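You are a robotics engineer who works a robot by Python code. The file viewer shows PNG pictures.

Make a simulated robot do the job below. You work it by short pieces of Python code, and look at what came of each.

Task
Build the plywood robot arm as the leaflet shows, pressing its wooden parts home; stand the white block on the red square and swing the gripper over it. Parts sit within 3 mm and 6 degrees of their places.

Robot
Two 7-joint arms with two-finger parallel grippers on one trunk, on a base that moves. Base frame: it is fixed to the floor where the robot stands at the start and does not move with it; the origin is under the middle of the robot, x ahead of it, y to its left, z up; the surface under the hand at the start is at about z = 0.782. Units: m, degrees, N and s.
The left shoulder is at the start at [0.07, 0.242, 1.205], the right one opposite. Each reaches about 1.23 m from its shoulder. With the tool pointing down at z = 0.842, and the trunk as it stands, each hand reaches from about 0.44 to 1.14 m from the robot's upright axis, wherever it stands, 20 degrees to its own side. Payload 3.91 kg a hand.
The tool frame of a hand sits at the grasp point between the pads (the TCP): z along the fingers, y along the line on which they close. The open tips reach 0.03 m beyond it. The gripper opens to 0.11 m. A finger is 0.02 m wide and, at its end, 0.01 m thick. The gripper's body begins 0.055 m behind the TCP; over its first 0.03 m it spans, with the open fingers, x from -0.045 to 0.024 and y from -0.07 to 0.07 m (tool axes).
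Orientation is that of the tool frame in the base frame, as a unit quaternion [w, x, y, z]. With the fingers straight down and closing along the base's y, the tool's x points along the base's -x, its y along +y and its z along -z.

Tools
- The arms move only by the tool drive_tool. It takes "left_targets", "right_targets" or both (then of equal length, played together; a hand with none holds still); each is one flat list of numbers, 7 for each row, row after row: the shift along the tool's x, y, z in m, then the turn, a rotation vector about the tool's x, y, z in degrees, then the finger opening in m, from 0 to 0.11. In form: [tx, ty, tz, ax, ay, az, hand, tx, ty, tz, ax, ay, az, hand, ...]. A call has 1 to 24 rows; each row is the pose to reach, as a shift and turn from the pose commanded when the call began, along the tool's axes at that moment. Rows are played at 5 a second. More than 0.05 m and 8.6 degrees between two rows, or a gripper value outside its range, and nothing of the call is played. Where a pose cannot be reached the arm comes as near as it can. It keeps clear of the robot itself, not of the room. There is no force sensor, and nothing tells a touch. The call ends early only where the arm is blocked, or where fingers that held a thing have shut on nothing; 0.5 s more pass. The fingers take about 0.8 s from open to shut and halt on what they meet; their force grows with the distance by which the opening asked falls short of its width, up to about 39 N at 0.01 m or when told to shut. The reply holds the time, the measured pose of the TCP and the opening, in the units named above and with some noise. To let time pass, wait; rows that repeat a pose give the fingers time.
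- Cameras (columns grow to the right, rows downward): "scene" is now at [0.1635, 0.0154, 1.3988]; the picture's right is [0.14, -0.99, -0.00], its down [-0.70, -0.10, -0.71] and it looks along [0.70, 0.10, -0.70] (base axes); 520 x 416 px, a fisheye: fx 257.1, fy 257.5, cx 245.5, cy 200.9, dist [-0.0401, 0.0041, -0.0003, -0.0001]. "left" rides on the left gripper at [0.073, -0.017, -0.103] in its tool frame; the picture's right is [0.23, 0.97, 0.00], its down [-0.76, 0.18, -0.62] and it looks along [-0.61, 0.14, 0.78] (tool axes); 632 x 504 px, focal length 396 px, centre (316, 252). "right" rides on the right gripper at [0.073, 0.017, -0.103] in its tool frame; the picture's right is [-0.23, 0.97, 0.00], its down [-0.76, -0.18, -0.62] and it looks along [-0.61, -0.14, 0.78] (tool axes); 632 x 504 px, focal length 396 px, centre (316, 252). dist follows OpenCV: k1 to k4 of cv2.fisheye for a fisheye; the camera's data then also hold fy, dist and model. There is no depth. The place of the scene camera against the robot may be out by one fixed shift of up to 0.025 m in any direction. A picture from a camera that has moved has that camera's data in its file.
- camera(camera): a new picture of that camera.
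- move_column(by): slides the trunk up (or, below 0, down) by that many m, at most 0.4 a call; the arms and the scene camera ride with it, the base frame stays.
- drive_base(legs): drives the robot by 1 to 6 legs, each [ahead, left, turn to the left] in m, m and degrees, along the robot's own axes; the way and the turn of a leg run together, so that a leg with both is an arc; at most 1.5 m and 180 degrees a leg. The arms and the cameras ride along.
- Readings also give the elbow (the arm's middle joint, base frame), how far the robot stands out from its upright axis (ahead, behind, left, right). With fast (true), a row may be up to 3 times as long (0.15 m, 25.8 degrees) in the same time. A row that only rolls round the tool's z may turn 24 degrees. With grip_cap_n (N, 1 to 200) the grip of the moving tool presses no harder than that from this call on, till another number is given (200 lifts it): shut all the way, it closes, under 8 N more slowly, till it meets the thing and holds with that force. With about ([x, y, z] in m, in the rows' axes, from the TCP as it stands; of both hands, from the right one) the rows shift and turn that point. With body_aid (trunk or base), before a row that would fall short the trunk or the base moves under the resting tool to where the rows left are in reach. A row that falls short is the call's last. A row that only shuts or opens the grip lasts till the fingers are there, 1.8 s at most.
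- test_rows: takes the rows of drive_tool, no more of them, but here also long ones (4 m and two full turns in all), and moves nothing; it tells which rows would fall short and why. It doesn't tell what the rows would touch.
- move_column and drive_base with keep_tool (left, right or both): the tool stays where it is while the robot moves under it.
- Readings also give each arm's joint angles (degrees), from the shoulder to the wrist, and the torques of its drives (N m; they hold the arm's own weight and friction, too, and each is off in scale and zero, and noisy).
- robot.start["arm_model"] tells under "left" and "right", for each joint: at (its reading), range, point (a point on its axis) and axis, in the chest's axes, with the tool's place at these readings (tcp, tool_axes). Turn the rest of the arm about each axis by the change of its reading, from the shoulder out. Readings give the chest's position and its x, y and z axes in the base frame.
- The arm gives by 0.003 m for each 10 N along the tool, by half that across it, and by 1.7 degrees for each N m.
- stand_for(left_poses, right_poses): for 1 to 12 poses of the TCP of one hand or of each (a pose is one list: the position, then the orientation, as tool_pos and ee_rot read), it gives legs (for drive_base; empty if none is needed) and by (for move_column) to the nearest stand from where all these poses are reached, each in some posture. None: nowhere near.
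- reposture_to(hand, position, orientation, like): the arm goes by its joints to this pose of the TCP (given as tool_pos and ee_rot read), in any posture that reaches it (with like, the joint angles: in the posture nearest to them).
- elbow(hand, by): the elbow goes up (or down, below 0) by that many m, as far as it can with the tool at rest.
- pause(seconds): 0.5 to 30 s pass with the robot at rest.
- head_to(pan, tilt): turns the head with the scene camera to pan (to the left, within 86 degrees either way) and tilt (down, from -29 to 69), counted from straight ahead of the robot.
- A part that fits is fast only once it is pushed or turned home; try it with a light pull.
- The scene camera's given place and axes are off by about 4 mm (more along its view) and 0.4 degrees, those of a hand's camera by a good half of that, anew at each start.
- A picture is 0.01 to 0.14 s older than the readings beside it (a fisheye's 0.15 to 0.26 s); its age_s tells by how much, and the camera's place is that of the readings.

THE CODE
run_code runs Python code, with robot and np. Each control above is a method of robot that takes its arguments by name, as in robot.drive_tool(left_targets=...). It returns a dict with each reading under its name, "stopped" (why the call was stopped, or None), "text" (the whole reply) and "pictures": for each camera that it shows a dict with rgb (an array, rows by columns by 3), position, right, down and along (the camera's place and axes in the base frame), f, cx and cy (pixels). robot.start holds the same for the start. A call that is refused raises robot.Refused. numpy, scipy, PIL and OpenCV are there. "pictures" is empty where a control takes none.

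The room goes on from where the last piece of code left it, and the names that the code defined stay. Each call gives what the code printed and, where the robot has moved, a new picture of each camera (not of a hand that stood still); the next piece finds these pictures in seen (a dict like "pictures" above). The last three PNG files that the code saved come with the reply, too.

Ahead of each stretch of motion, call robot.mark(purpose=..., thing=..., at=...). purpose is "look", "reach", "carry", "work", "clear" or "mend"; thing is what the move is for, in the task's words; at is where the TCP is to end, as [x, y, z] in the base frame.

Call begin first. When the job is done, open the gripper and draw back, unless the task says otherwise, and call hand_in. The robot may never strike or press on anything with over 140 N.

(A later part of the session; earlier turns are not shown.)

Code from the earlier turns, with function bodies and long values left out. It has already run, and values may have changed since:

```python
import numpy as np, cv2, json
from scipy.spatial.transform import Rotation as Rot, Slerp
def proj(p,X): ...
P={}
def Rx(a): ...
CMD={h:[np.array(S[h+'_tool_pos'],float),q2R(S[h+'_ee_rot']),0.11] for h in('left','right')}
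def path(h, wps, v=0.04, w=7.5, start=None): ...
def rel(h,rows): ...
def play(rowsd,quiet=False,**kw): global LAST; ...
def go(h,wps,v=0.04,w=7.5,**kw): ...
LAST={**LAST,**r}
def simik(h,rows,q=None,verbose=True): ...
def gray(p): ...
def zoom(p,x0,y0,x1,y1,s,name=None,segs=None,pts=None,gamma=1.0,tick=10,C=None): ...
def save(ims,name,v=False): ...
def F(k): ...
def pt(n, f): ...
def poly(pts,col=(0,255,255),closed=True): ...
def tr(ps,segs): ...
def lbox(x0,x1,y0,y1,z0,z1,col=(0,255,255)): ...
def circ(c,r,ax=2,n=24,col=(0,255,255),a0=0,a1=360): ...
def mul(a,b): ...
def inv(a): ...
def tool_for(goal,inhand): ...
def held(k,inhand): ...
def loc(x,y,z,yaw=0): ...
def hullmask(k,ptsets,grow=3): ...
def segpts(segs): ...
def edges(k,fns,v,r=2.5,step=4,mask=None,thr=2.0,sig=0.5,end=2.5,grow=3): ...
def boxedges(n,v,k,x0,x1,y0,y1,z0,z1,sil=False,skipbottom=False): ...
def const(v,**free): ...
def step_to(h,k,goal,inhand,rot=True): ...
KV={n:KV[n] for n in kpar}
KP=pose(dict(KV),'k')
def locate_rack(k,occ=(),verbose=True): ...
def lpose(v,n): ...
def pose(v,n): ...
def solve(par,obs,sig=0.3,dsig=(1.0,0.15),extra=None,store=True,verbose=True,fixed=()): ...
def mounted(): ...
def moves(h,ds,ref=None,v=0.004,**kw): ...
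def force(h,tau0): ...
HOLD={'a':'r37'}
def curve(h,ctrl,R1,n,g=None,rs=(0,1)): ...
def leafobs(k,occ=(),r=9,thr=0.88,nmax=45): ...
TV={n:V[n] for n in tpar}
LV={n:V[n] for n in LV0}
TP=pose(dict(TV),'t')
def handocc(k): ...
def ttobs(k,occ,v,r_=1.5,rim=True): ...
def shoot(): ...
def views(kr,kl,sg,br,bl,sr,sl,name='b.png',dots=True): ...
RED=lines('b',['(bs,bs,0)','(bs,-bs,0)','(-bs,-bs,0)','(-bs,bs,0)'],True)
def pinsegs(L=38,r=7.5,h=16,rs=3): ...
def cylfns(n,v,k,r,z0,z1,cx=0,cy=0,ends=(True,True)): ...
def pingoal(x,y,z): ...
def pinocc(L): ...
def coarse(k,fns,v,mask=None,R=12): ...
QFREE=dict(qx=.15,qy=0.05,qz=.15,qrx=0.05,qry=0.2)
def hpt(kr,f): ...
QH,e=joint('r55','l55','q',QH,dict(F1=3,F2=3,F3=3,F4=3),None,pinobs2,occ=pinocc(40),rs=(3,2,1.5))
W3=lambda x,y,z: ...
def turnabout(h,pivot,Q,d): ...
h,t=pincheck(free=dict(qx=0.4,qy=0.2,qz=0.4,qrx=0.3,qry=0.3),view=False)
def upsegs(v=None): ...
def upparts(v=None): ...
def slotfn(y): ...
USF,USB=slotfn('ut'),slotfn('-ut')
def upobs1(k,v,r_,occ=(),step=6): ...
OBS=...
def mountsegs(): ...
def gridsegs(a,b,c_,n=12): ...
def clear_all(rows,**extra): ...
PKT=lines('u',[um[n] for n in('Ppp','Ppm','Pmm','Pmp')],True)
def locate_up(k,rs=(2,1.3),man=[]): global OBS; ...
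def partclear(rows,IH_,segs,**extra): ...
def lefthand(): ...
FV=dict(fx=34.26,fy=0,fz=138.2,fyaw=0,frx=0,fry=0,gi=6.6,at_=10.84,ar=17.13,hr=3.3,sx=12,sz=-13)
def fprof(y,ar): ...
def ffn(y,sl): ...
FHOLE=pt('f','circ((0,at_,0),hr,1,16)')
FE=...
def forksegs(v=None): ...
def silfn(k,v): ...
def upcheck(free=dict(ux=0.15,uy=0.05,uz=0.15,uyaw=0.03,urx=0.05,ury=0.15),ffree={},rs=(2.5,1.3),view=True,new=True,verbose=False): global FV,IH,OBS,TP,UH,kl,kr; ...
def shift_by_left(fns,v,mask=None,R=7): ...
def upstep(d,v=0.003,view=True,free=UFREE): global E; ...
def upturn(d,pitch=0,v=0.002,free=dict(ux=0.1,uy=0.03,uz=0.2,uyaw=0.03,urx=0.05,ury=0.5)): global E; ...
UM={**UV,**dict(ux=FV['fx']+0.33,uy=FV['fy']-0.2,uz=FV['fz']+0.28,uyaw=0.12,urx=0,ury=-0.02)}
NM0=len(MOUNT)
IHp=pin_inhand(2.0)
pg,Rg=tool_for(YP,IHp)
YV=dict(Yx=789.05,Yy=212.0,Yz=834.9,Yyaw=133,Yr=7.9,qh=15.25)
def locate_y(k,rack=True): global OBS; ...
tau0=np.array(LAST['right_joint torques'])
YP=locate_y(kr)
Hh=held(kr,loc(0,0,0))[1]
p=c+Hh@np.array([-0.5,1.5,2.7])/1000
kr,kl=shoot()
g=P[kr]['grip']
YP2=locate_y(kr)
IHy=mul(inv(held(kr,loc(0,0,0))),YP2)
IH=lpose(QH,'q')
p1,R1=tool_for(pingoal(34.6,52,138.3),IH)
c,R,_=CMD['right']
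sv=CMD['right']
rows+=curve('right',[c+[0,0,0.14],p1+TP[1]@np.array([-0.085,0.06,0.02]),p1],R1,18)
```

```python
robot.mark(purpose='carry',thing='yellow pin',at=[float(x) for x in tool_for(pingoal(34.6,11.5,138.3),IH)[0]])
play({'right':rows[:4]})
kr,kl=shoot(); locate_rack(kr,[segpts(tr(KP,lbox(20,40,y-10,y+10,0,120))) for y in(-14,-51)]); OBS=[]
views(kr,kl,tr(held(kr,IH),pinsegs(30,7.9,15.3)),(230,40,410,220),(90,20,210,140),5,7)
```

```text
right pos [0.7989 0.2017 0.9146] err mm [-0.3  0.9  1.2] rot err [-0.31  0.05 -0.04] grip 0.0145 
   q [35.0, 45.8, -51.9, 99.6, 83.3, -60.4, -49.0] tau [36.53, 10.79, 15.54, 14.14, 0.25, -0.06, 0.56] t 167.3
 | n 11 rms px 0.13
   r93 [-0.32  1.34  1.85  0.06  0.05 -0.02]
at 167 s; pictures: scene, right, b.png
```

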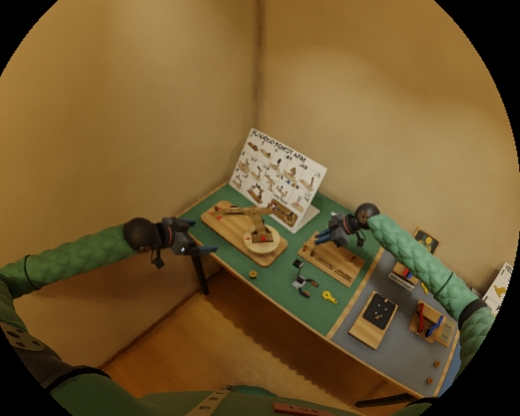

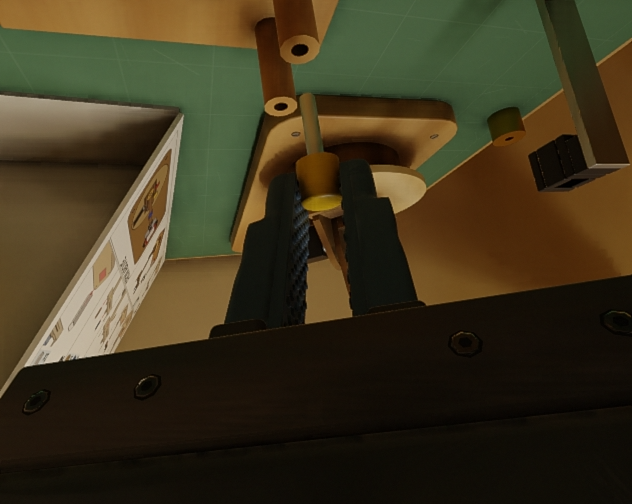

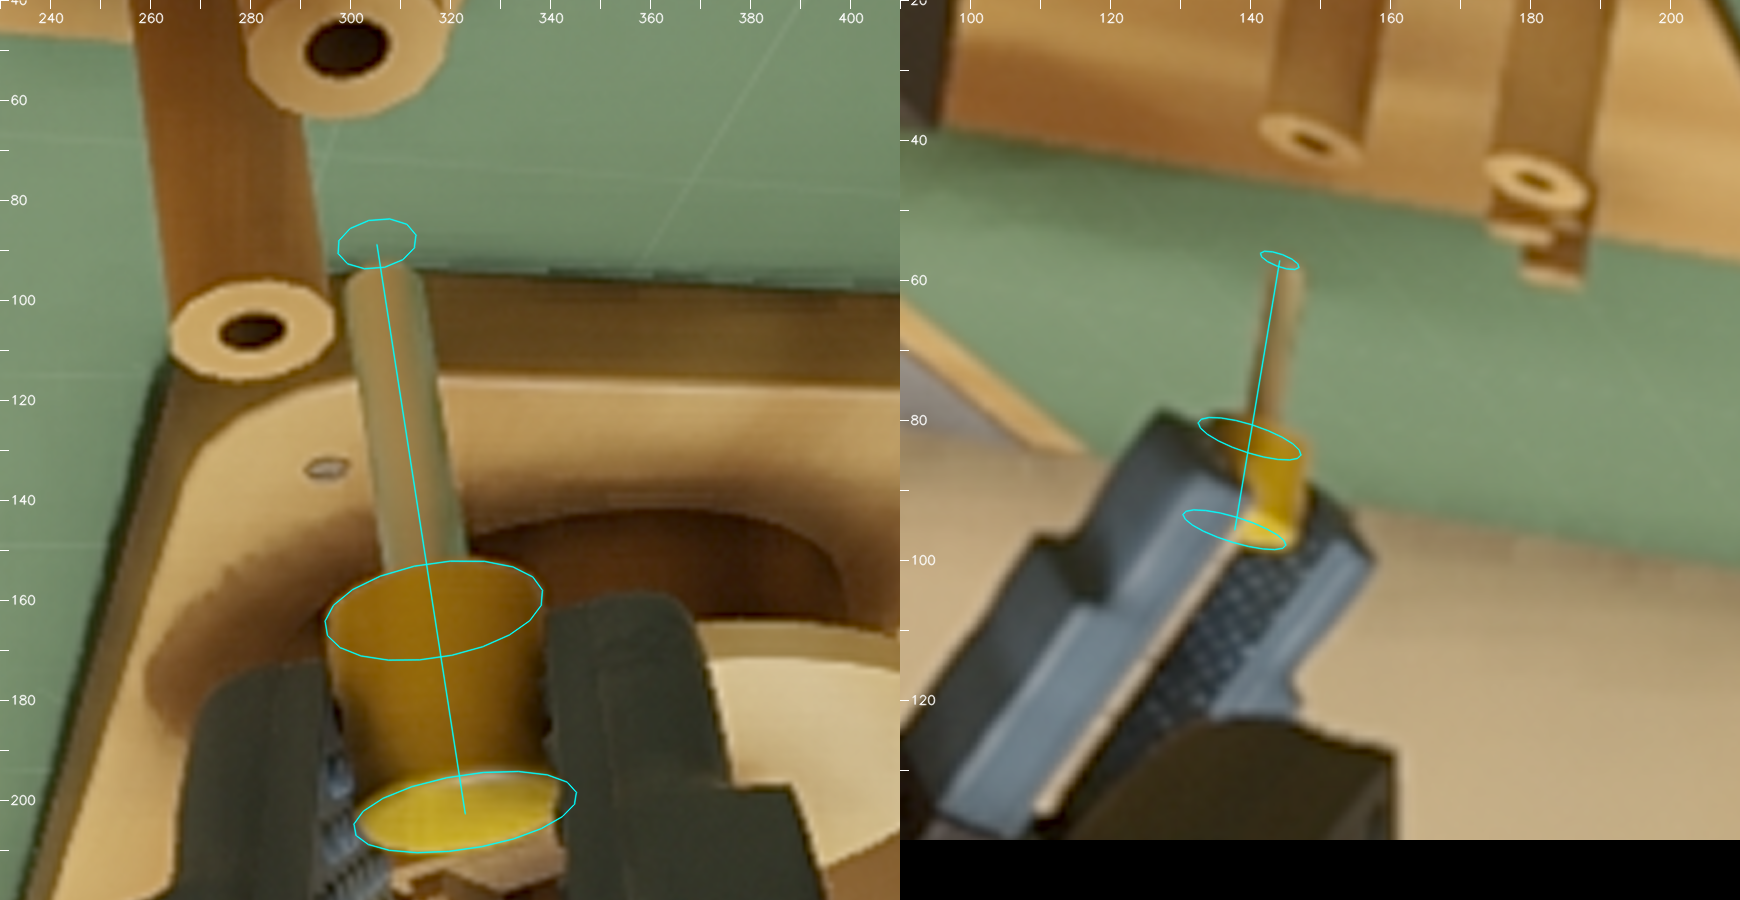

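```python
QH['qL']=28.
p1,R1=tool_for(pingoal(34.6,45.5,138.3),IH)
rows=curve('right',[c+[0,0,0.14],p1+TP[1]@np.array([-0.075,0.06,0.015]),p1+TP[1]@[0,0.005,0]],R1,17)+[(p1,R1,0.0)]
clear_all(rows,left=lefthand()); partclear(rows,IH,pinsegs(28,7.9,15.3))
play({'right':rows}); tau0=np.array(LAST['right_joint torques'])
kr,kl=shoot(); OBS=[]
views(kr,kl,tr(held(kr,IH),pinsegs(28,7.9,15.3))+mountsegs(),(200,0,440,240),(210,120,340,240),3.8,7)
```

```text
gp [82, 82, 82, 80, 79, 78, 78, 80, 84, 91, 99, 107, 117, 124, 123, 123, 125, 125]
tubes [47, 60, 71, 82, 92, 101, 111, 121, 131, 141, 151, 162, 174, 186, 196, 205, 214, 213]
leaf [121, 129, 134, 140, 151, 162, 171, 182, 193, 204, 213, 222, 231, 240, 248, 254, 258, 254]
mount [165, 166, 158, 145, 131, 118, 109, 105, 100, 90, 80, 72, 69, 64, 56, 49, 41, 36]
left [333, 328, 323, 314, 301, 281, 257, 229, 202, 175, 149, 124, 101, 82, 66, 54, 44, 44]
part-gp [90, 90, 90, 88, 86, 84, 84, 85, 89, 96, 105, 116, 126, 137, 150, 163, 177, 179]
part-tubes [19, 33, 46, 57, 67, 77, 87, 97, 108, 120, 133, 148, 163, 179, 195, 211, 222, 222]
part-leaf [131, 133, 135, 138, 141, 144, 150, 157, 165, 175, 185, 197, 209, 220, 230, 238, 244, 241]
part-mount [169, 171, 168, 159, 150, 139, 128, 117, 104, 91, 74, 59, 47, 40, 32, 21, 12, 7]
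right pos [0.5857 0.3114 0.9948] err mm [ 0.7 -0.4 -0.5] rot err [ 0.05  0.07 -0.08] grip 0.0145 
   q [59.5, 29.3, -91.1, 117.5, 9.0, -79.2, -96.5] tau [41.54, -4.31, 16.06, 12.15, -0.94, -0.34, 0.66] t 171.4
at 171 s; pictures: scene, right, b.png
```

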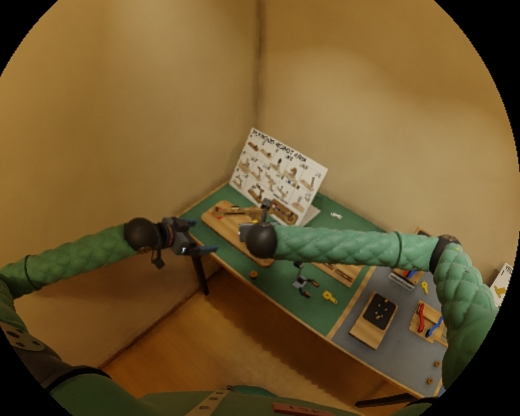

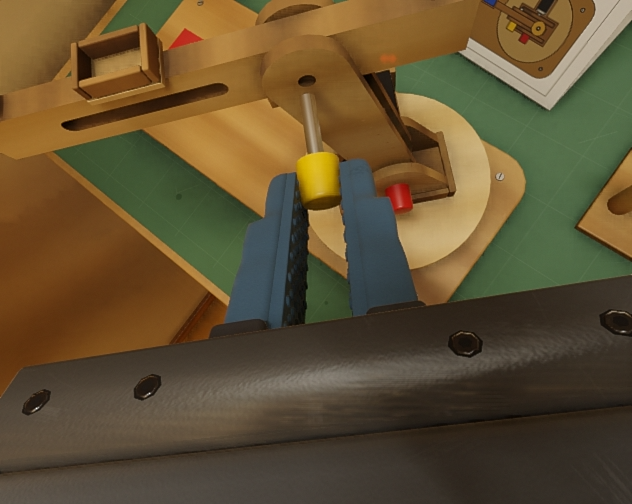

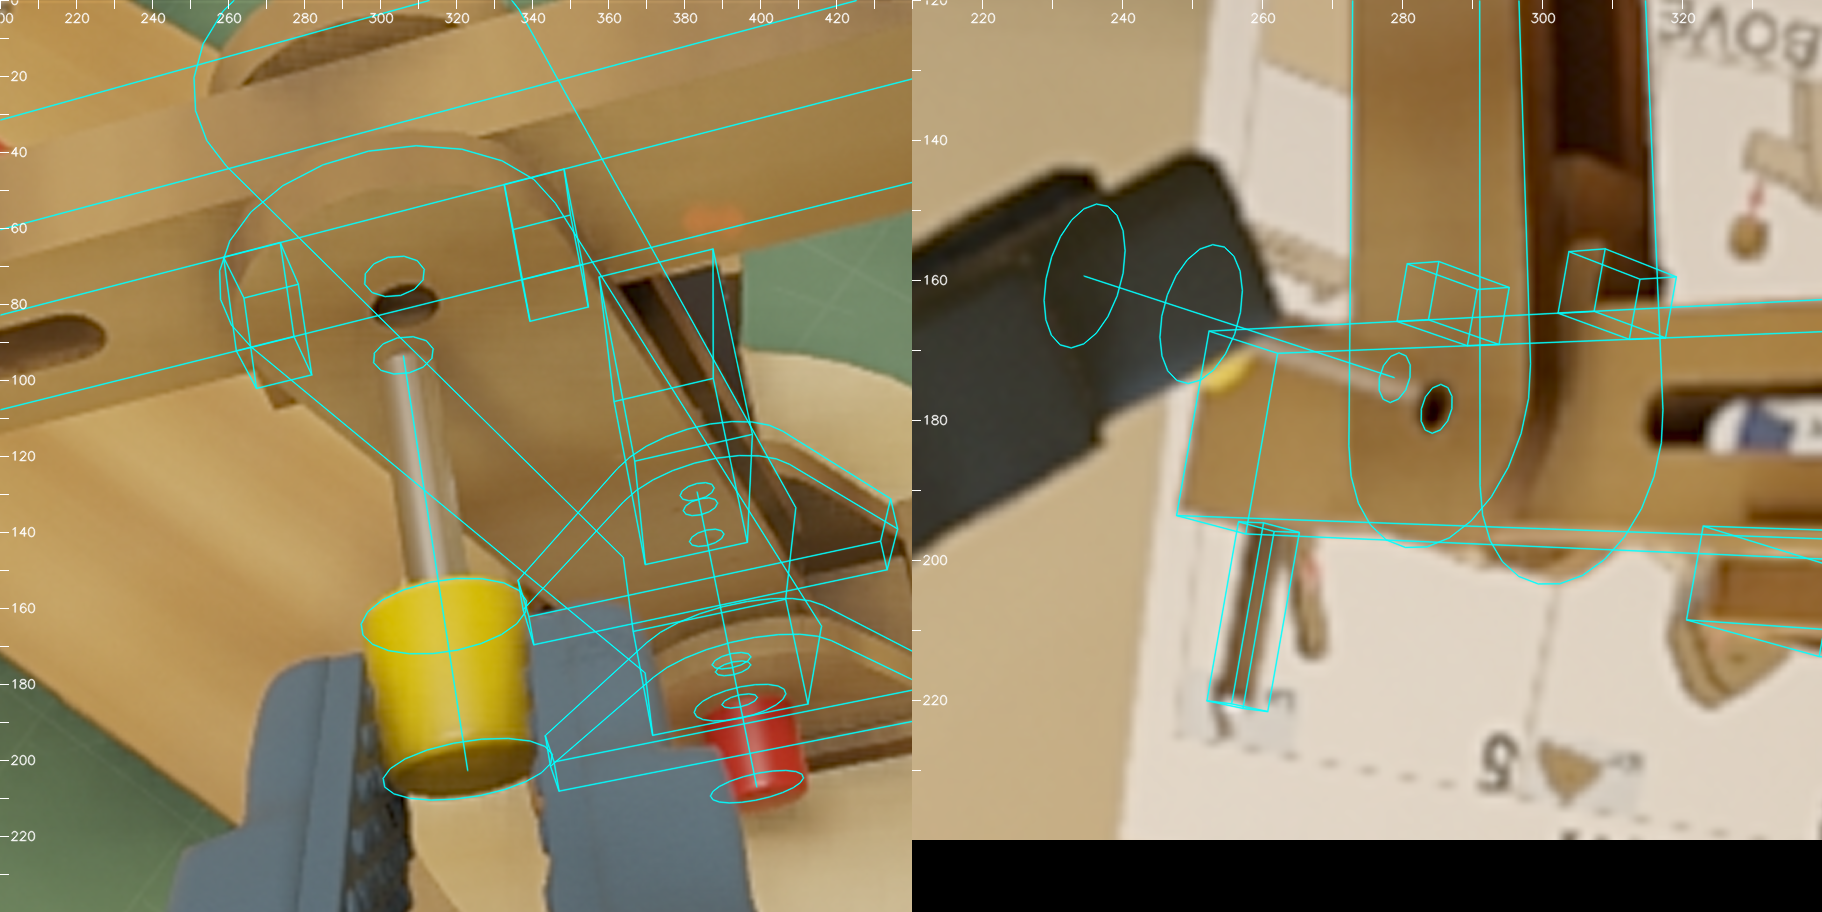

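```python
def asmobs(k,v,r_,occ):
    up=pose(dict(v),'u'); fp=pose(dict(v),'f'); parts=[segpts(tr(up,s_)) for s_ in upparts(v)]; occ=list(occ)+mounted()[NM0+6:]
    o_=fp[1].T@(F(k)['position']-fp[0])*1000; front=o_[1]>15
    pl=lambda s_: segpts(tr(fp,poly(fprof(s_*v['at_'],v['ar']))+poly(fprof(s_*v['gi'],v['ar']))))
    near=[pl(1)] if front else [pl(-1)] if o_[1]<-15 else [pl(1),pl(-1)]
    o=ttobs(k,mounted()+occ,v,r_,k[0]=='r')+edges(k,RED,dict(v),r=r_,step=8,thr=10,sig=0.3,mask=hullmask(k,mounted()+occ))
    o+=upobs1(k,v,r_,occ+near,step=5)
    if o_[2]>60: o+=edges(k,PKT,dict(v),r=r_,step=5,thr=6,sig=0.4,mask=hullmask(k,occ+parts[1:2]))
    if front: o+=edges(k,[FE['out']],dict(v),r=r_,step=6,thr=6,sig=0.4,mask=hullmask(k,occ+mounted()[2:3],2))+edges(k,[FHOLE],dict(v),r=min(r_,2),step=1.5,end=0.5,thr=8,sig=0.25,mask=hullmask(k,occ,1))
    return o
def asmfns(k,v): return boxedges('u',v,k,'xb','xt','-ut','ut','-ub','uh')+boxedges('u',v,k,'tn-ta','tn+ta','-tb','tb','uh','tz_')*2+PKT*2+[USF,FHOLE,FHOLE]+cylfns('u',v,k,'wr','uh+3','wz_',cx='wp',ends=(False,True))
def topcheck(n,pv,free,occ,pobs,new=True,rs=(3,2,1.3),verbose=False,ffree={},ufree={},yaw=0.5,R=12,lfns=None,init=True):
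    global kr,kl,TP,OBS,IH,FV,UM
    if new: kr,kl=shoot()
    HOLD.clear(); HOLD[n]=kr; v={**TV,**LV,**FV,**UM,**pv}; lo=None
    for r_ in rs:
        ps=pose(dict(v),n); oc=[segpts(tr(ps,s_)) for s_ in occ]
        if lo is None:
            if init: coarse(kr,asmfns(kr,v),dict(v),mask=hullmask(kr,oc),R=R)
            ps=pose(dict(v),n); oc=[segpts(tr(ps,s_)) for s_ in occ]
            ll=leafobs(kl,mounted()+oc+handocc(kr)+[segpts(tr(TP,lbox(-70,70,-70,70,-20,0)))],nmax=30); solve(const(v),ll,verbose=False); lo=ll+leafobs(kr,mounted()+oc,nmax=20)
        OBS=lo+asmobs(kr,v,r_,oc)+asmobs(kl,v,r_,oc+handocc(kr))+pobs(kr,kl,v,r_)
        v=solve({**const(TV,tyaw=yaw),**const(LV),**const(FV,**ffree),**const(UM,**ufree),**const(pv,**free)},OBS,verbose=verbose and r_==rs[-1])
        TP=pose({k:v[k] for k in TV},'t')
    TV['tyaw']=v['tyaw']; pv={k:v[k] for k in pv}; FV={k:v[k] for k in FV}; UM={k:v[k] for k in UM}; IH=lpose(pv,n)
    print('tyaw %.2f'%TV['tyaw'],'in hand',np.round([pv.get(n+a,0) for a in('x','y','z','yaw','rx','ry')],2),np.round(P[kr]['delta'],2)); return pv
def tipfn(k,v):
    p,R=pose(dict(v),'q'); o=R.T@(F(k)['position']-p)*1000-[0,0,-v['qL']+3]; o/=np.linalg.norm(o); a=np.cross(o,[0,0,1]); a/=np.linalg.norm(a); b=np.cross(o,a); b*=-np.sign(b[2])
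    t=np.radians(np.linspace(0,180,13)); D=np.outer(np.cos(t),a)+np.outer(np.sin(t),b)
    return pt('q',f'np.array({D.tolist()})*qs+[0,0,-qL+qs]')
def ypinobs(kr,kl,v,r_):
    ps=pose(dict(v),'q'); head=[segpts(tr(ps,pinsegs(0,7.8)))]
    y=mul(inv(pose(dict(v),'f')),ps)[0][1]*1000-v['at_']; out=y>v['qL']+0.5; z0='-qL+3' if out else str(-min(max(y-2,0.01),v['qL']-3))
    g=P[kr]['grip']; P[kr]['grip']=0.03
    o=edges(kr,cylfns('q',v,kr,'qs',z0,0,ends=(False,False))+([tipfn(kr,v)] if out else []),dict(v),r=min(r_,2),step=3,thr=4,sig=0.3,mask=hullmask(kr,head,1),grow=0)+edges(kr,cylfns('q',v,kr,'qr',0,'qh')[2:],dict(v),r=min(r_,2),step=3,thr=5,sig=0.3,grow=0,end=8); P[kr]['grip']=g
    o+=edges(kl,cylfns('q',v,kl,'qs',z0,0,ends=(False,False)),dict(v),r=min(r_,1.5),step=2,thr=5,sig=0.4,end=1,mask=hullmask(kl,head+handocc(kr),1))
    g*=500; fe=[hpt(kr,f'[(F1,{-g-10},-26),(F1,{-g-10},-15)]'),hpt(kr,f'[(F2,{-g-16},-8),(F2,{-g-16},25)]'),hpt(kr,f'[(F3,{-g-1},-10),(F3,{-g-1},25)]'),hpt(kr,f'[(-6,{-g-8},F4),(7,{-g-8},F4)]')]
    return o+edges(kl,fe,dict(v),r=r_,step=3,thr=5,sig=0.5,end=0.5)
def ycheck(free=QFREE,view=True,**kw):
    global QH,h,t
    QH=topcheck('q',QH,free,pinocc(QH['qL']),ypinobs,**kw); fp=pose({**TV,**FV},'f')
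    p,R=mul(inv(fp),held(kr,IH)); h=p*1000; t=h-R[:,2]*QH['qL']; print('rel hole: head',np.round(h,2),'tip',np.round(t,2),'tilt x,z',np.round(np.degrees(R[[0,2],2]),2))
    if view: views(kr,kl,tr(held(kr,IH),pinsegs(QH['qL']-3,7.8,15.2))+tr(fp,poly(fprof(FV['at_'],FV['ar']))+poly(circ((0,FV['at_'],0),3.3,1,16)))+tr(pose({**TV,**UM},'u'),upsegs()[:12]),(240,30,390,220),(215,125,325,225),5,9)
ycheck(free=dict(qx=0.3,qy=0.15,qz=0.3,qrx=0.5,qry=0.5,qL=0.7),new=False,verbose=True,ffree=dict(hr=0.3))
```

```text
tyaw=151.78±0.04, hr=3.40±0.03, qx=-11.22±0.10, qy=0.22±0.04, qz=-30.59±0.18, qrx=-0.05±0.15, qry=-1.21±0.33, qL=27.99±0.16 | n 631 rms px 0.32
  large: 1 [(65, 'r94', 182.7, 29.8, [-1.3])]
   l94 [-0.47  0.33  1.19 -0.12  0.11  0.02]
   r94 [0.56 1.28 2.46 0.11 0.19 0.03]
tyaw 151.78 in hand [-11.22   0.22 -30.59   0.    -0.05  -1.21] [0.56 1.28 2.46 0.11 0.19 0.03]
rel hole: head [ 0.97 44.89  0.36] tip [ 1.01 16.9  -0.27] tilt x,z [-0.09  1.28]
at 171 s; pictures: b.png
```

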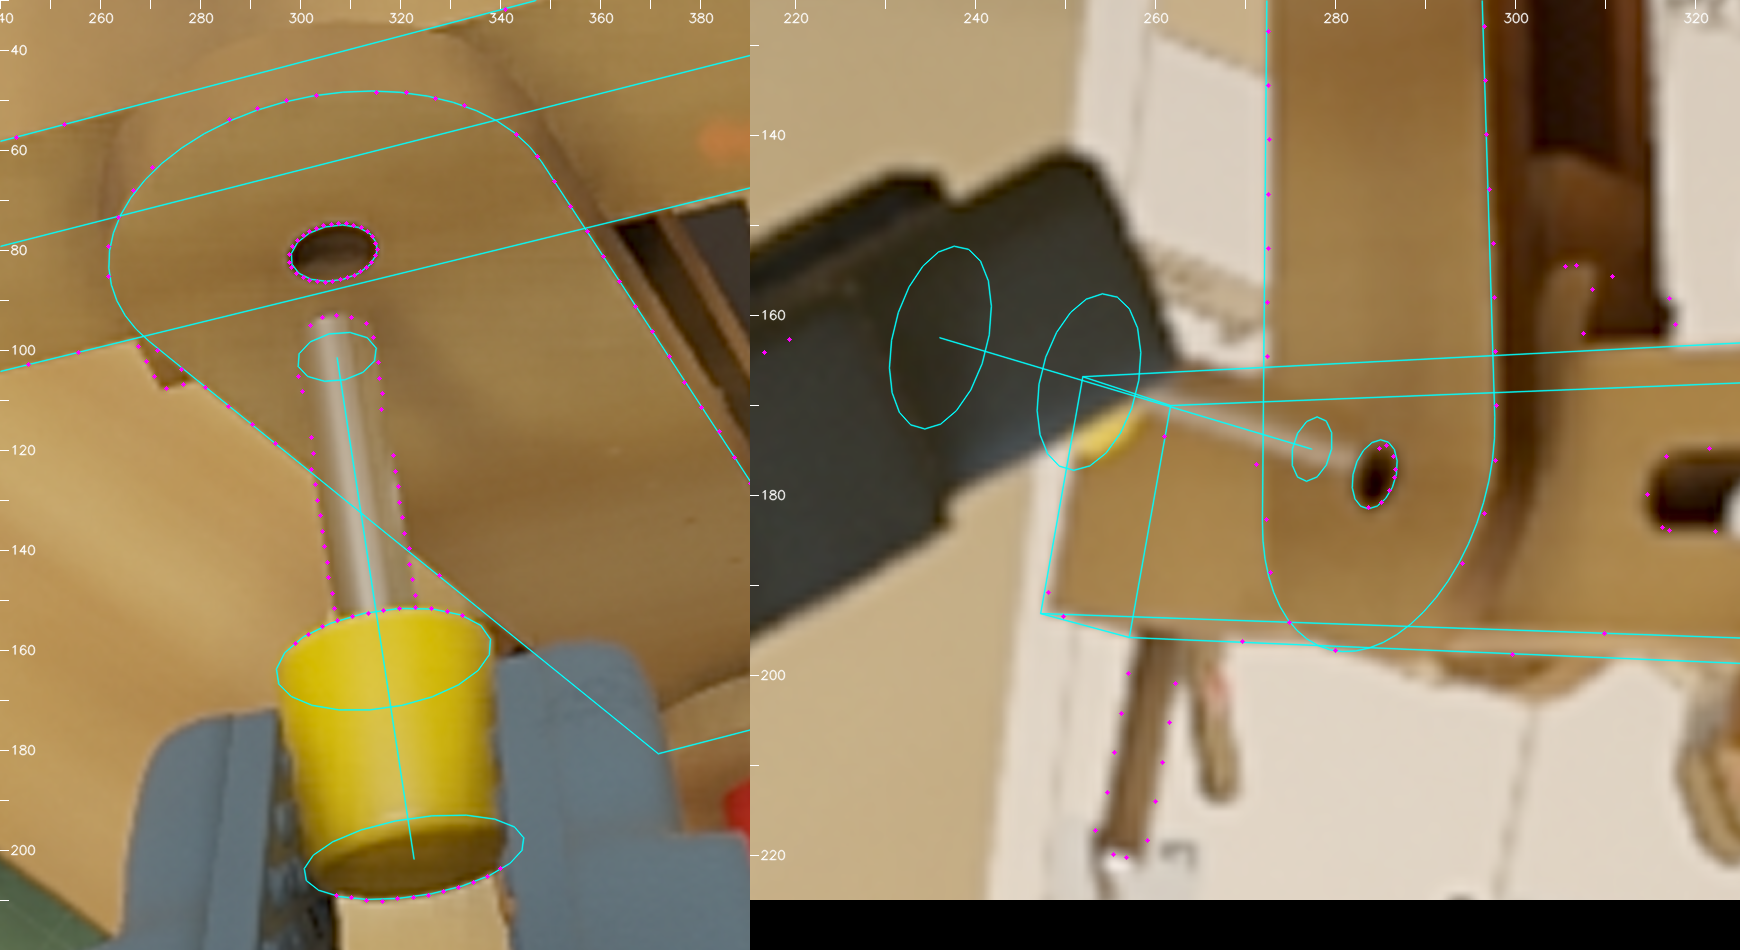

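```python
def ridge(k,ps,z0,z1):
    im=P[k]['rgb'].astype(np.float32); b=im[...,2]-0.15*im[...,0]; out=[]
    for z in np.linspace(z0,z1,16):
        a,c_=proj(F(k),[ps[0]+ps[1][:,2]*z/1000,ps[0]+ps[1][:,2]*z/1000+[0,0,0.001]]); ts=np.linspace(-4,5,37); G=a+np.outer(ts,c_-a)
        pr=cv2.remap(b,G[:,:1].astype(np.float32),G[:,1:].astype(np.float32),cv2.INTER_CUBIC).ravel(); w=np.clip(pr-(pr.max()+pr.min())/2,0,None); out.append((z,(w*ts).sum()/w.sum()))
    out=np.array(out); a=np.polyfit(out[:,0],out[:,1],1); print('ridge slope deg',np.degrees(a[0]),'offset',np.polyval(a,[0,-26]),np.round(out[:,1],2))
ridge(kl,held(kr,IH),-13,-24)
save([zoom(kr,290,70,330,120,16,gamma=0.7),zoom('r93',290,70,330,120,16,gamma=0.5),zoom('l93',130,50,160,100,16,gamma=0.6)],'a.png')
```

```text
ridge slope deg -1.2458230620399502 offset [-0.3593  0.206 ] [-0.11 -0.1  -0.04  0.   -0.    0.   -0.01  0.06  0.12  0.09  0.07  0.09  0.15  0.15  0.12  0.1 ]
at 171 s; pictures: a.png
```

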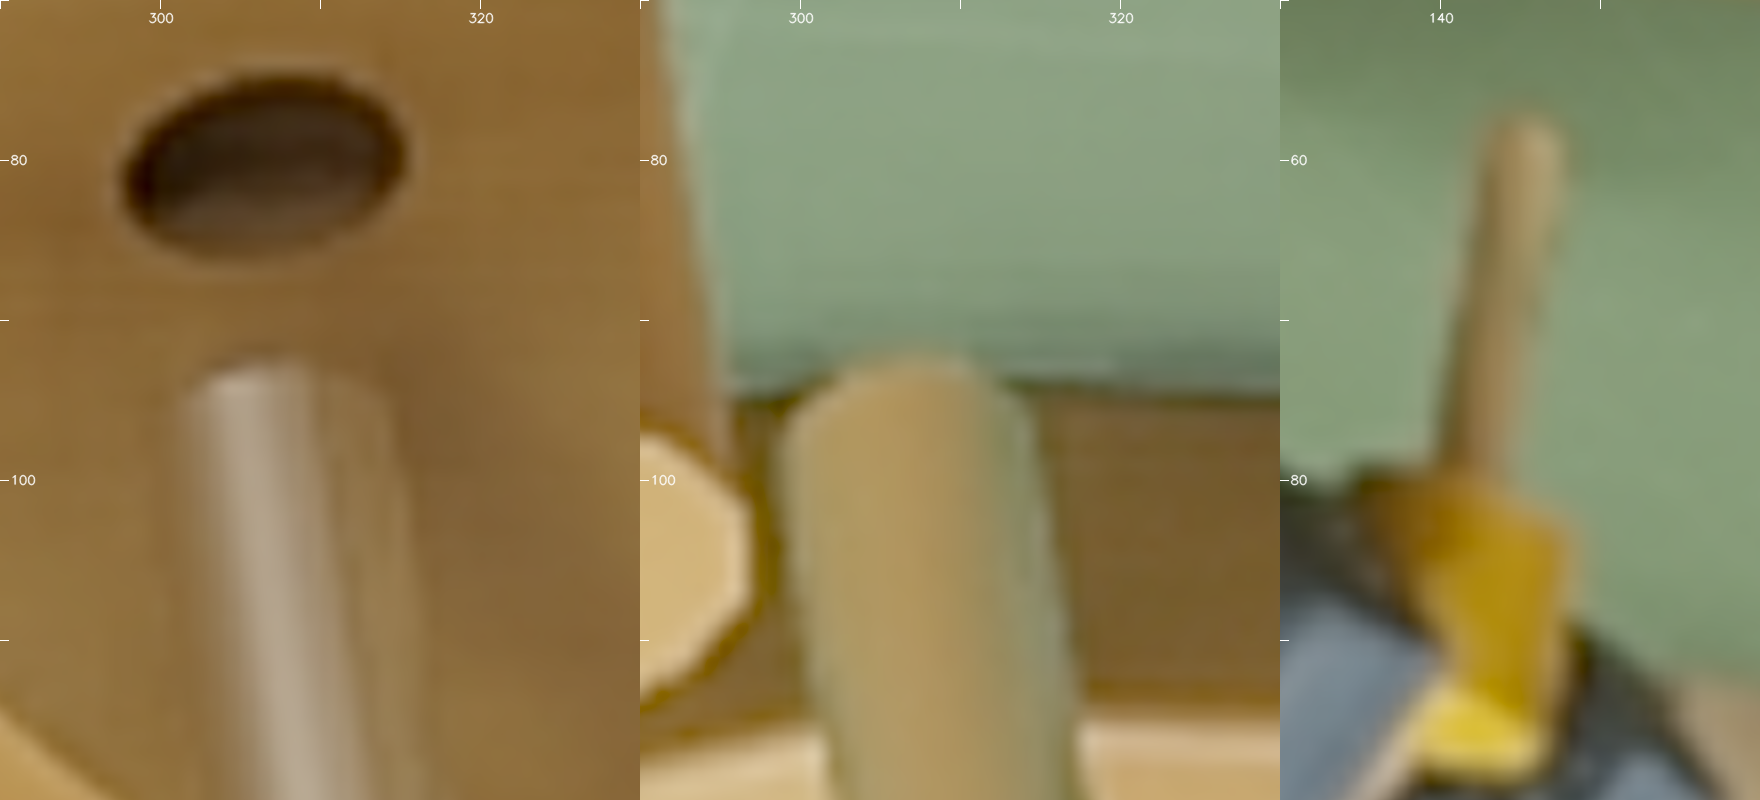

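```python
def ldiff(ka,kb,b,s=6,gain=2):
    A_,B_=P[ka]['rgb'].astype(np.float32),P[kb]['rgb'].astype(np.float32)
    m=np.zeros((504,632),np.uint8); m[0:150,380:620]=1; m[0:60,130:230]=1; m[228:275,300:395]=1
    W_=np.eye(2,3,dtype=np.float32); _,W_=cv2.findTransformECC(gray(P[ka]),gray(P[kb]),W_,cv2.MOTION_EUCLIDEAN,(3,50,1e-5),m,3)
    B2=cv2.warpAffine(B_,W_,(632,504),flags=cv2.INTER_CUBIC|cv2.WARP_INVERSE_MAP)
    g=np.median(A_[m>0]/np.maximum(B2[m>0],1),0); B2=B2*g
    return [zoom(dict(rgb=x),*b,s,gamma=g_) for x,g_ in((A_,0.6),(B2,0.6),(128+gain*(B2-A_),1))]
save(ldiff('l93',kl,(240,150,295,195),s=11.5,gain=3),'a.png')
```

```text
at 171 s; pictures: a.png
```

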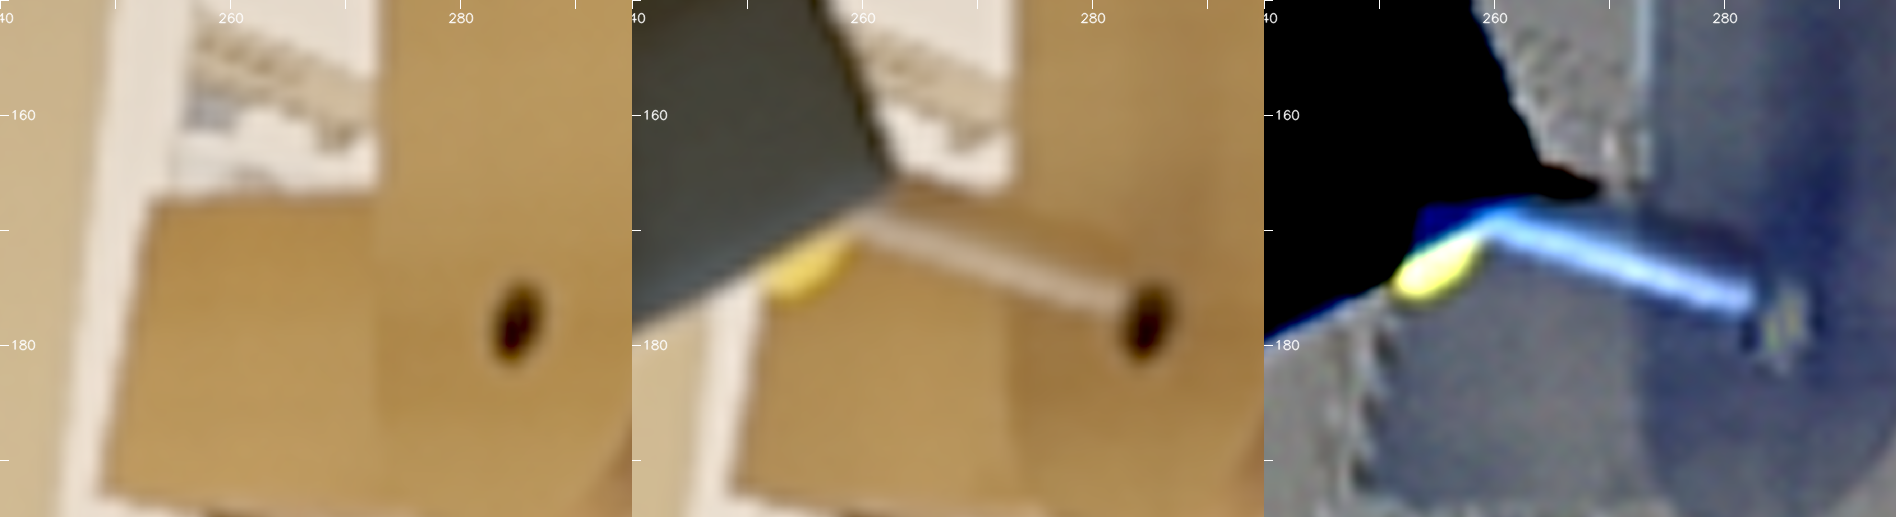

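```python
def diffimg(ka,kb):
    A_,B_=P[ka]['rgb'].astype(np.float32),P[kb]['rgb'].astype(np.float32)
    m=np.zeros((504,632),np.uint8); m[0:150,380:620]=1; m[0:60,130:230]=1; m[228:275,300:395]=1
    W_=np.eye(2,3,dtype=np.float32); _,W_=cv2.findTransformECC(gray(P[kb]),gray(P[ka]),W_,cv2.MOTION_EUCLIDEAN,(3,50,1e-5),m,3)
    A2=cv2.warpAffine(A_,W_,(632,504),flags=cv2.INTER_CUBIC|cv2.WARP_INVERSE_MAP)
    return B_-A2*np.median(B_[m>0]/np.maximum(A2[m>0],1),0)
D=diffimg('l93',kl); ps=held(kr,IH); ts=np.arange(-7,4.01,0.5)
for zs in((-12,-13,-14,-15),(-21,-22,-23,-24)):
    pr=[]
    for z in zs:
        a,c_=proj(F(kl),[ps[0]+ps[1][:,2]*z/1000,ps[0]+ps[1][:,2]*z/1000+[0,0,0.001]]); G=(a+np.outer(ts,c_-a)).astype(np.float32)
        pr.append(cv2.remap(D,G[:,:1].copy(),G[:,1:].copy(),cv2.INTER_CUBIC)[:,0])
    pr=np.mean(pr,0); print(zs); print(' '.join(f'{t_:.1f}:{p_[0]:.0f}/{p_[2]:.0f}' for t_,p_ in zip(ts,pr)))
```

```text
(-12, -13, -14, -15)
-7.0:4/7 -6.5:4/6 -6.0:3/3 -5.5:-8/-10 -5.0:-34/-37 -4.5:-55/-59 -4.0:-55/-56 -3.5:-40/-35 -3.0:-29/-16 -2.5:-26/-5 -2.0:-24/4 -1.5:-16/19 -1.0:-3/36 -0.5:10/51 0.0:15/55 0.5:10/47 1.0:0/31 1.5:-9/14 2.0:-14/2 2.5:-13/-2 3.0:-10/-2 3.5:-9/-3 4.0:-8/-3
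(-21, -22, -23, -24)
-7.0:-18/-6 -6.5:-18/-6 -6.0:-18/-7 -5.5:-18/-7 -5.0:-20/-8 -4.5:-24/-12 -4.0:-27/-15 -3.5:-29/-16 -3.0:-29/-13 -2.5:-27/-9 -2.0:-24/-3 -1.5:-18/7 -1.0:-6/23 -0.5:7/40 0.0:16/51 0.5:14/49 1.0:1/33 1.5:-16/12 2.0:-25/-3 2.5:-26/-7 3.0:-23/-7 3.5:-22/-6 4.0:-21/-6
at 171 s; pictures: none, as the robot has not moved
```

```python
RIDGE=pt('q','[(-2.0,0,0),(-2.0,0,-qL)]')
def ridgeobs(k,ps,z0,z1,sig=0.2):
    im=P[k]['rgb'].astype(np.float32); b=im[...,2]-0.15*im[...,0]; out=[]
    for z in np.arange(z0,z1,-1.0):
        a,c_=proj(F(k),[ps[0]+ps[1][:,2]*z/1000,ps[0]+ps[1][:,2]*z/1000+[0,0,0.001]]); ts=np.linspace(-2.5,5,31); G=a+np.outer(ts,c_-a)
        pr=cv2.remap(b,G[:,:1].astype(np.float32),G[:,1:].astype(np.float32),cv2.INTER_CUBIC).ravel(); w=np.clip(pr-(pr.max()+pr.min())/2,0,None)
        if pr.max()-pr.min()>15 and w[0]==0 and w[-1]==0: q=a+(c_-a)*(w*ts).sum()/w.sum(); out.append((k,float(q[0]),float(q[1]),RIDGE,sig))
    return out
def ypinobs(kr,kl,v,r_):
    ps=pose(dict(v),'q'); head=[segpts(tr(ps,pinsegs(0,7.8)))]
    y=mul(inv(pose(dict(v),'f')),ps)[0][1]*1000-v['at_']; out=y>v['qL']+0.5; z0='-qL' if out else str(-min(max(y-2,0.01),v['qL']))
    g=P[kr]['grip']; P[kr]['grip']=0.03
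    o=edges(kr,cylfns('q',v,kr,'qs',z0,0,ends=(out,False)),dict(v),r=min(r_,2),step=3,thr=4,sig=0.3,mask=hullmask(kr,head,1),grow=0)+edges(kr,cylfns('q',v,kr,'qr',0,'qh')[2:],dict(v),r=min(r_,2),step=3,thr=5,sig=0.3,grow=0,end=8); P[kr]['grip']=g
    o+=ridgeobs(kl,ps,-13,-min(y-1,v['qL']-2))
    g*=500; fe=[hpt(kr,f'[(F1,{-g-10},-26),(F1,{-g-10},-15)]'),hpt(kr,f'[(F2,{-g-16},-8),(F2,{-g-16},25)]'),hpt(kr,f'[(F3,{-g-1},-10),(F3,{-g-1},25)]'),hpt(kr,f'[(-6,{-g-8},F4),(7,{-g-8},F4)]')]
    return o+edges(kl,fe,dict(v),r=r_,step=3,thr=5,sig=0.3,end=0.5)
QH.update(qx=-11.32,qy=0.26,qz=-30.16,qry=-0.2,qL=26.3)
ycheck(free=dict(qx=0.7,qy=0.15,qz=0.7,qrx=0.5,qry=0.3,qL=0.7,qr=0.15,qh=0.2,F1=1.5,F2=1.5,F3=1.5,F4=0.5),new=False,verbose=True,init=False)
```

```text
tyaw=151.78±0.04, qx=-10.31±0.07, qy=0.00±0.04, qz=-32.78±0.19, qrx=-0.07±0.15, qry=-0.51±0.36, qr=7.86±0.14, qh=15.62±0.16, qL=26.57±0.16, F1=8.73±1.50, F2=9.06±0.10, F3=-11.78±0.23, F4=-30.71±0.15 | n 649 rms px 0.31
   l94 [-0.63  0.24  1.17 -0.1   0.1   0.02]
   r94 [0.55 1.42 2.52 0.06 0.19 0.02]
tyaw 151.78 in hand [-10.31   0.   -32.78   0.    -0.07  -0.51] [0.55 1.42 2.52 0.06 0.19 0.02]
rel hole: head [ 1.22 43.78 -1.74] tip [ 1.26 17.21 -2.03] tilt x,z [-0.1   0.62]
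at 171 s; pictures: b.png
```

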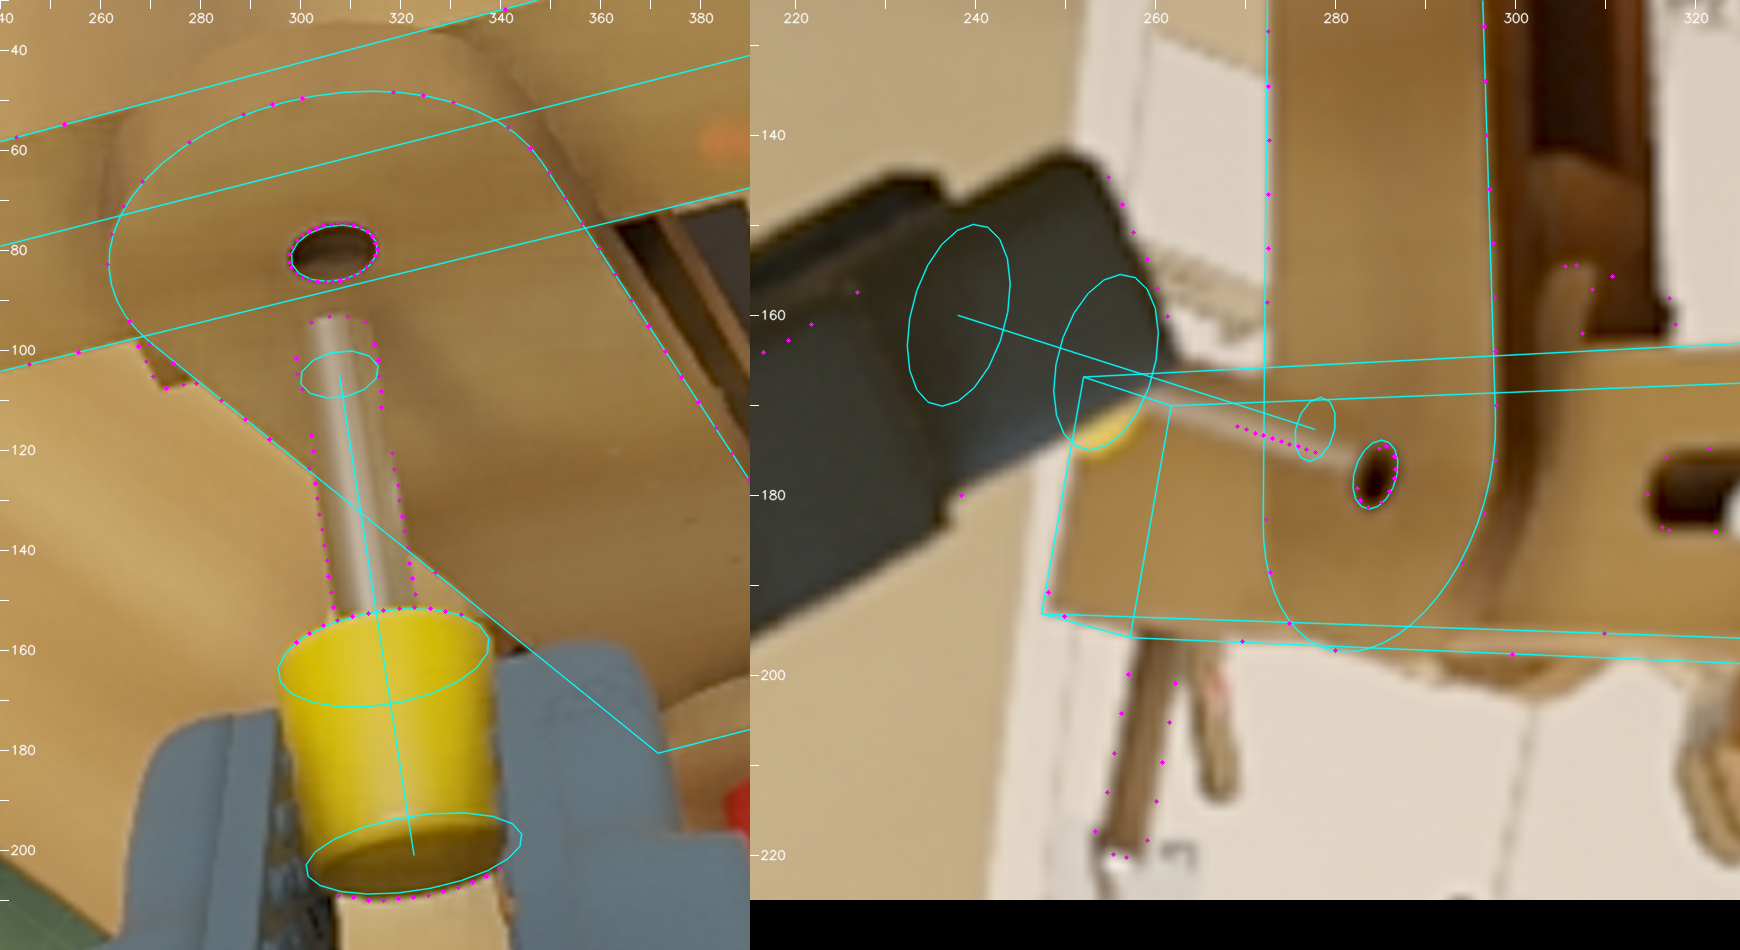

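```python
YFREE=dict(qx=0.1,qy=0.03,qz=0.25,qrx=0.05,qry=0.1)
w=turnabout('right',held(kr,IH)[0],TP[1]@Rx(-0.3)@TP[1].T,(-1.1,-3.8,1.9))
go('right',[w],v=0.0025); force('right',tau0)
ycheck(free=YFREE)
```

```text
right pos [0.5876 0.3144 0.9963] err mm [-0.2 -0.1 -0.8] rot err [ 0.07  0.02 -0.21] grip 0.0145 
   q [59.6, 29.4, -91.1, 117.4, 8.8, -78.9, -96.5] tau [41.58, -4.5, 15.72, 13.78, -1.13, -0.18, 0.63] t 173.0
force by hand (turntable axes) [0.6 1.5 1.8]
tyaw 151.83 in hand [-10.26  -0.   -32.9    0.    -0.07  -0.5 ] [ 0.87  1.74  3.21  0.06  0.17 -0.01]
rel hole: head [-0.03 40.42  0.04] tip [-0.02 13.85 -0.06] tilt x,z [-0.02  0.22]
at 173 s; pictures: scene, b.png
```

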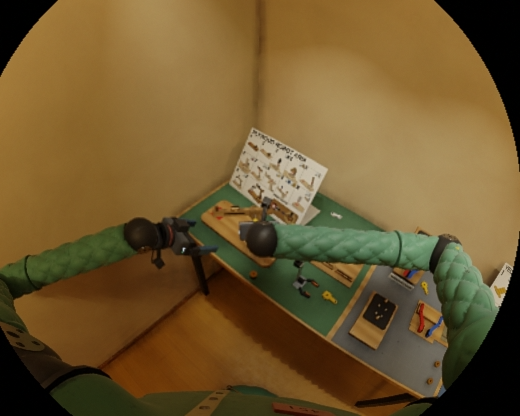

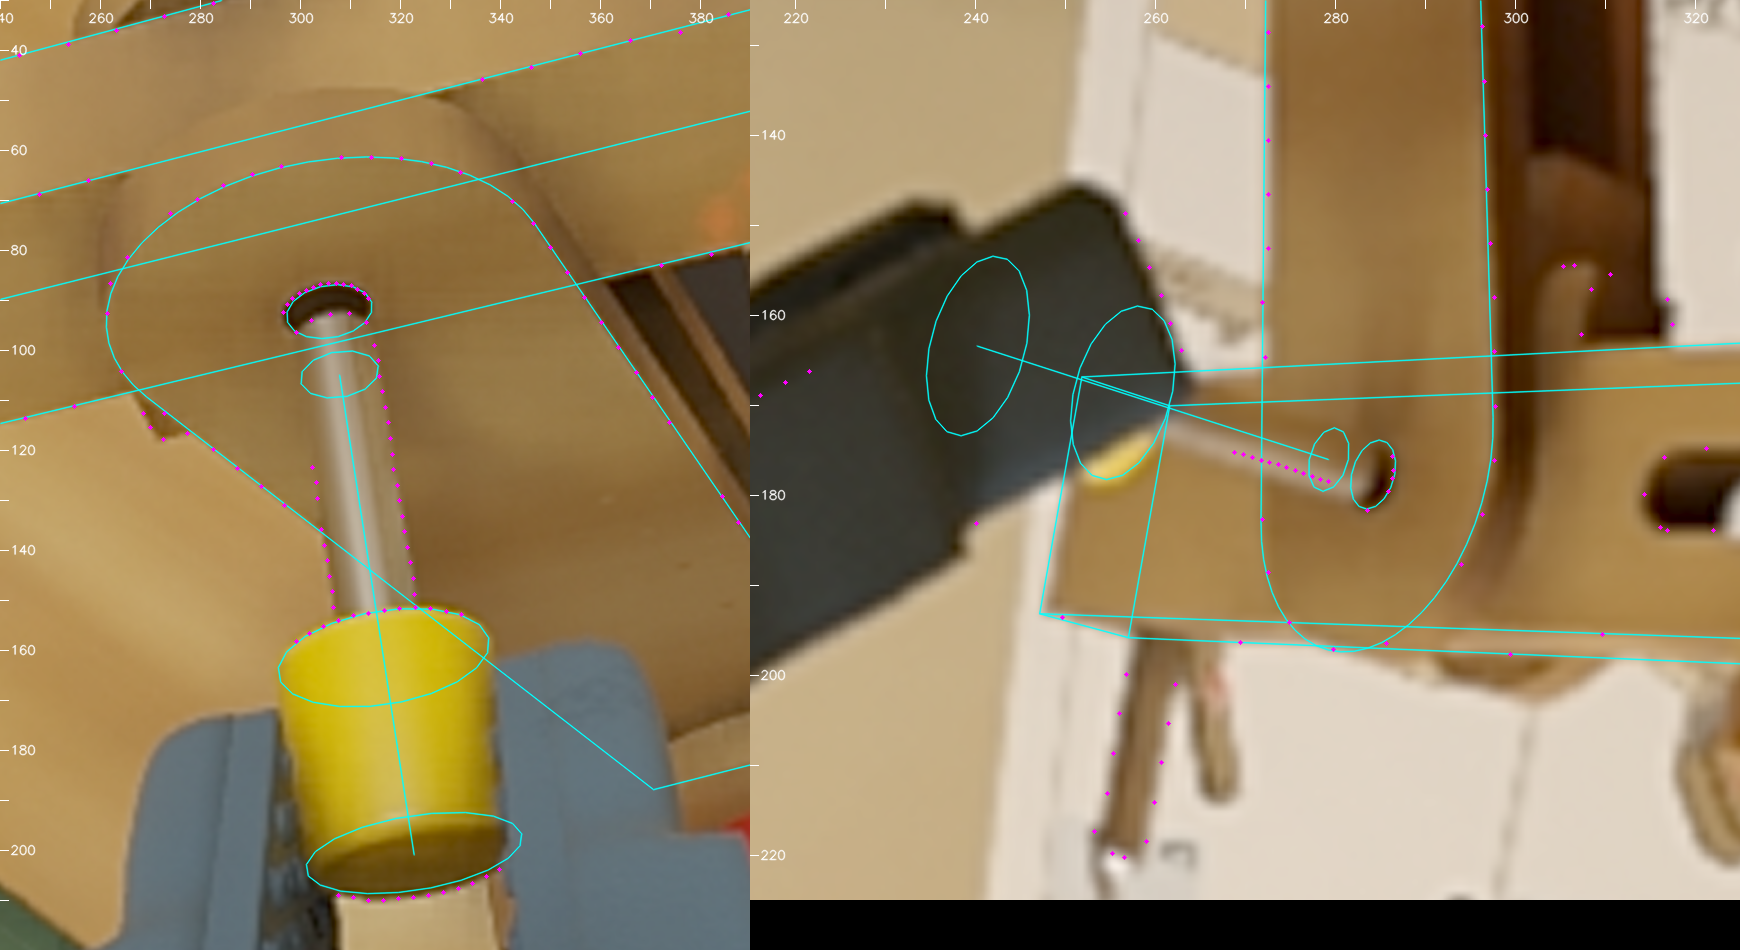

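```python
tau0=np.array(LAST['right_joint torques']); TY0=TV['tyaw']
robot.mark(purpose='work',thing='yellow pin (push through the fork)',at=[float(x) for x in CMD['right'][0]+TP[1]@[0,-0.029,0]])
def ystep(d,v=0.002,view=True,**kw):
    hp=h.copy(); moves('right',d,v=v,**kw); force('right',tau0); ycheck(free=YFREE,view=view,yaw=1.5); print('advanced',np.round(h-hp,2),'turned %.2f'%(TV['tyaw']-TY0))
ystep([(0.15,-3.6,-0.1)])
```

```text
right pos [0.5888 0.3167 0.997 ] err mm [-0.5 -1.1  0. ] rot err [ 0.07  0.02 -0.21] grip 0.0145 
   q [59.8, 29.3, -90.9, 117.1, 9.0, -78.8, -96.7] tau [42.58, -3.33, 15.63, 13.15, -0.9, -0.24, 0.56] t 173.7
force by hand (turntable axes) [-0.5 -0.3 -1. ]
tyaw 151.85 in hand [-10.35   0.02 -32.69   0.    -0.05  -0.52] [-0.02  0.32  1.59 -0.07  0.19 -0.07]
rel hole: head [ 0.06 38.43  0.54] tip [ 0.05 11.86  0.4 ] tilt x,z [0.01 0.31]
advanced [ 0.09 -1.99  0.5 ] turned 0.03
at 174 s; pictures: scene, b.png
```

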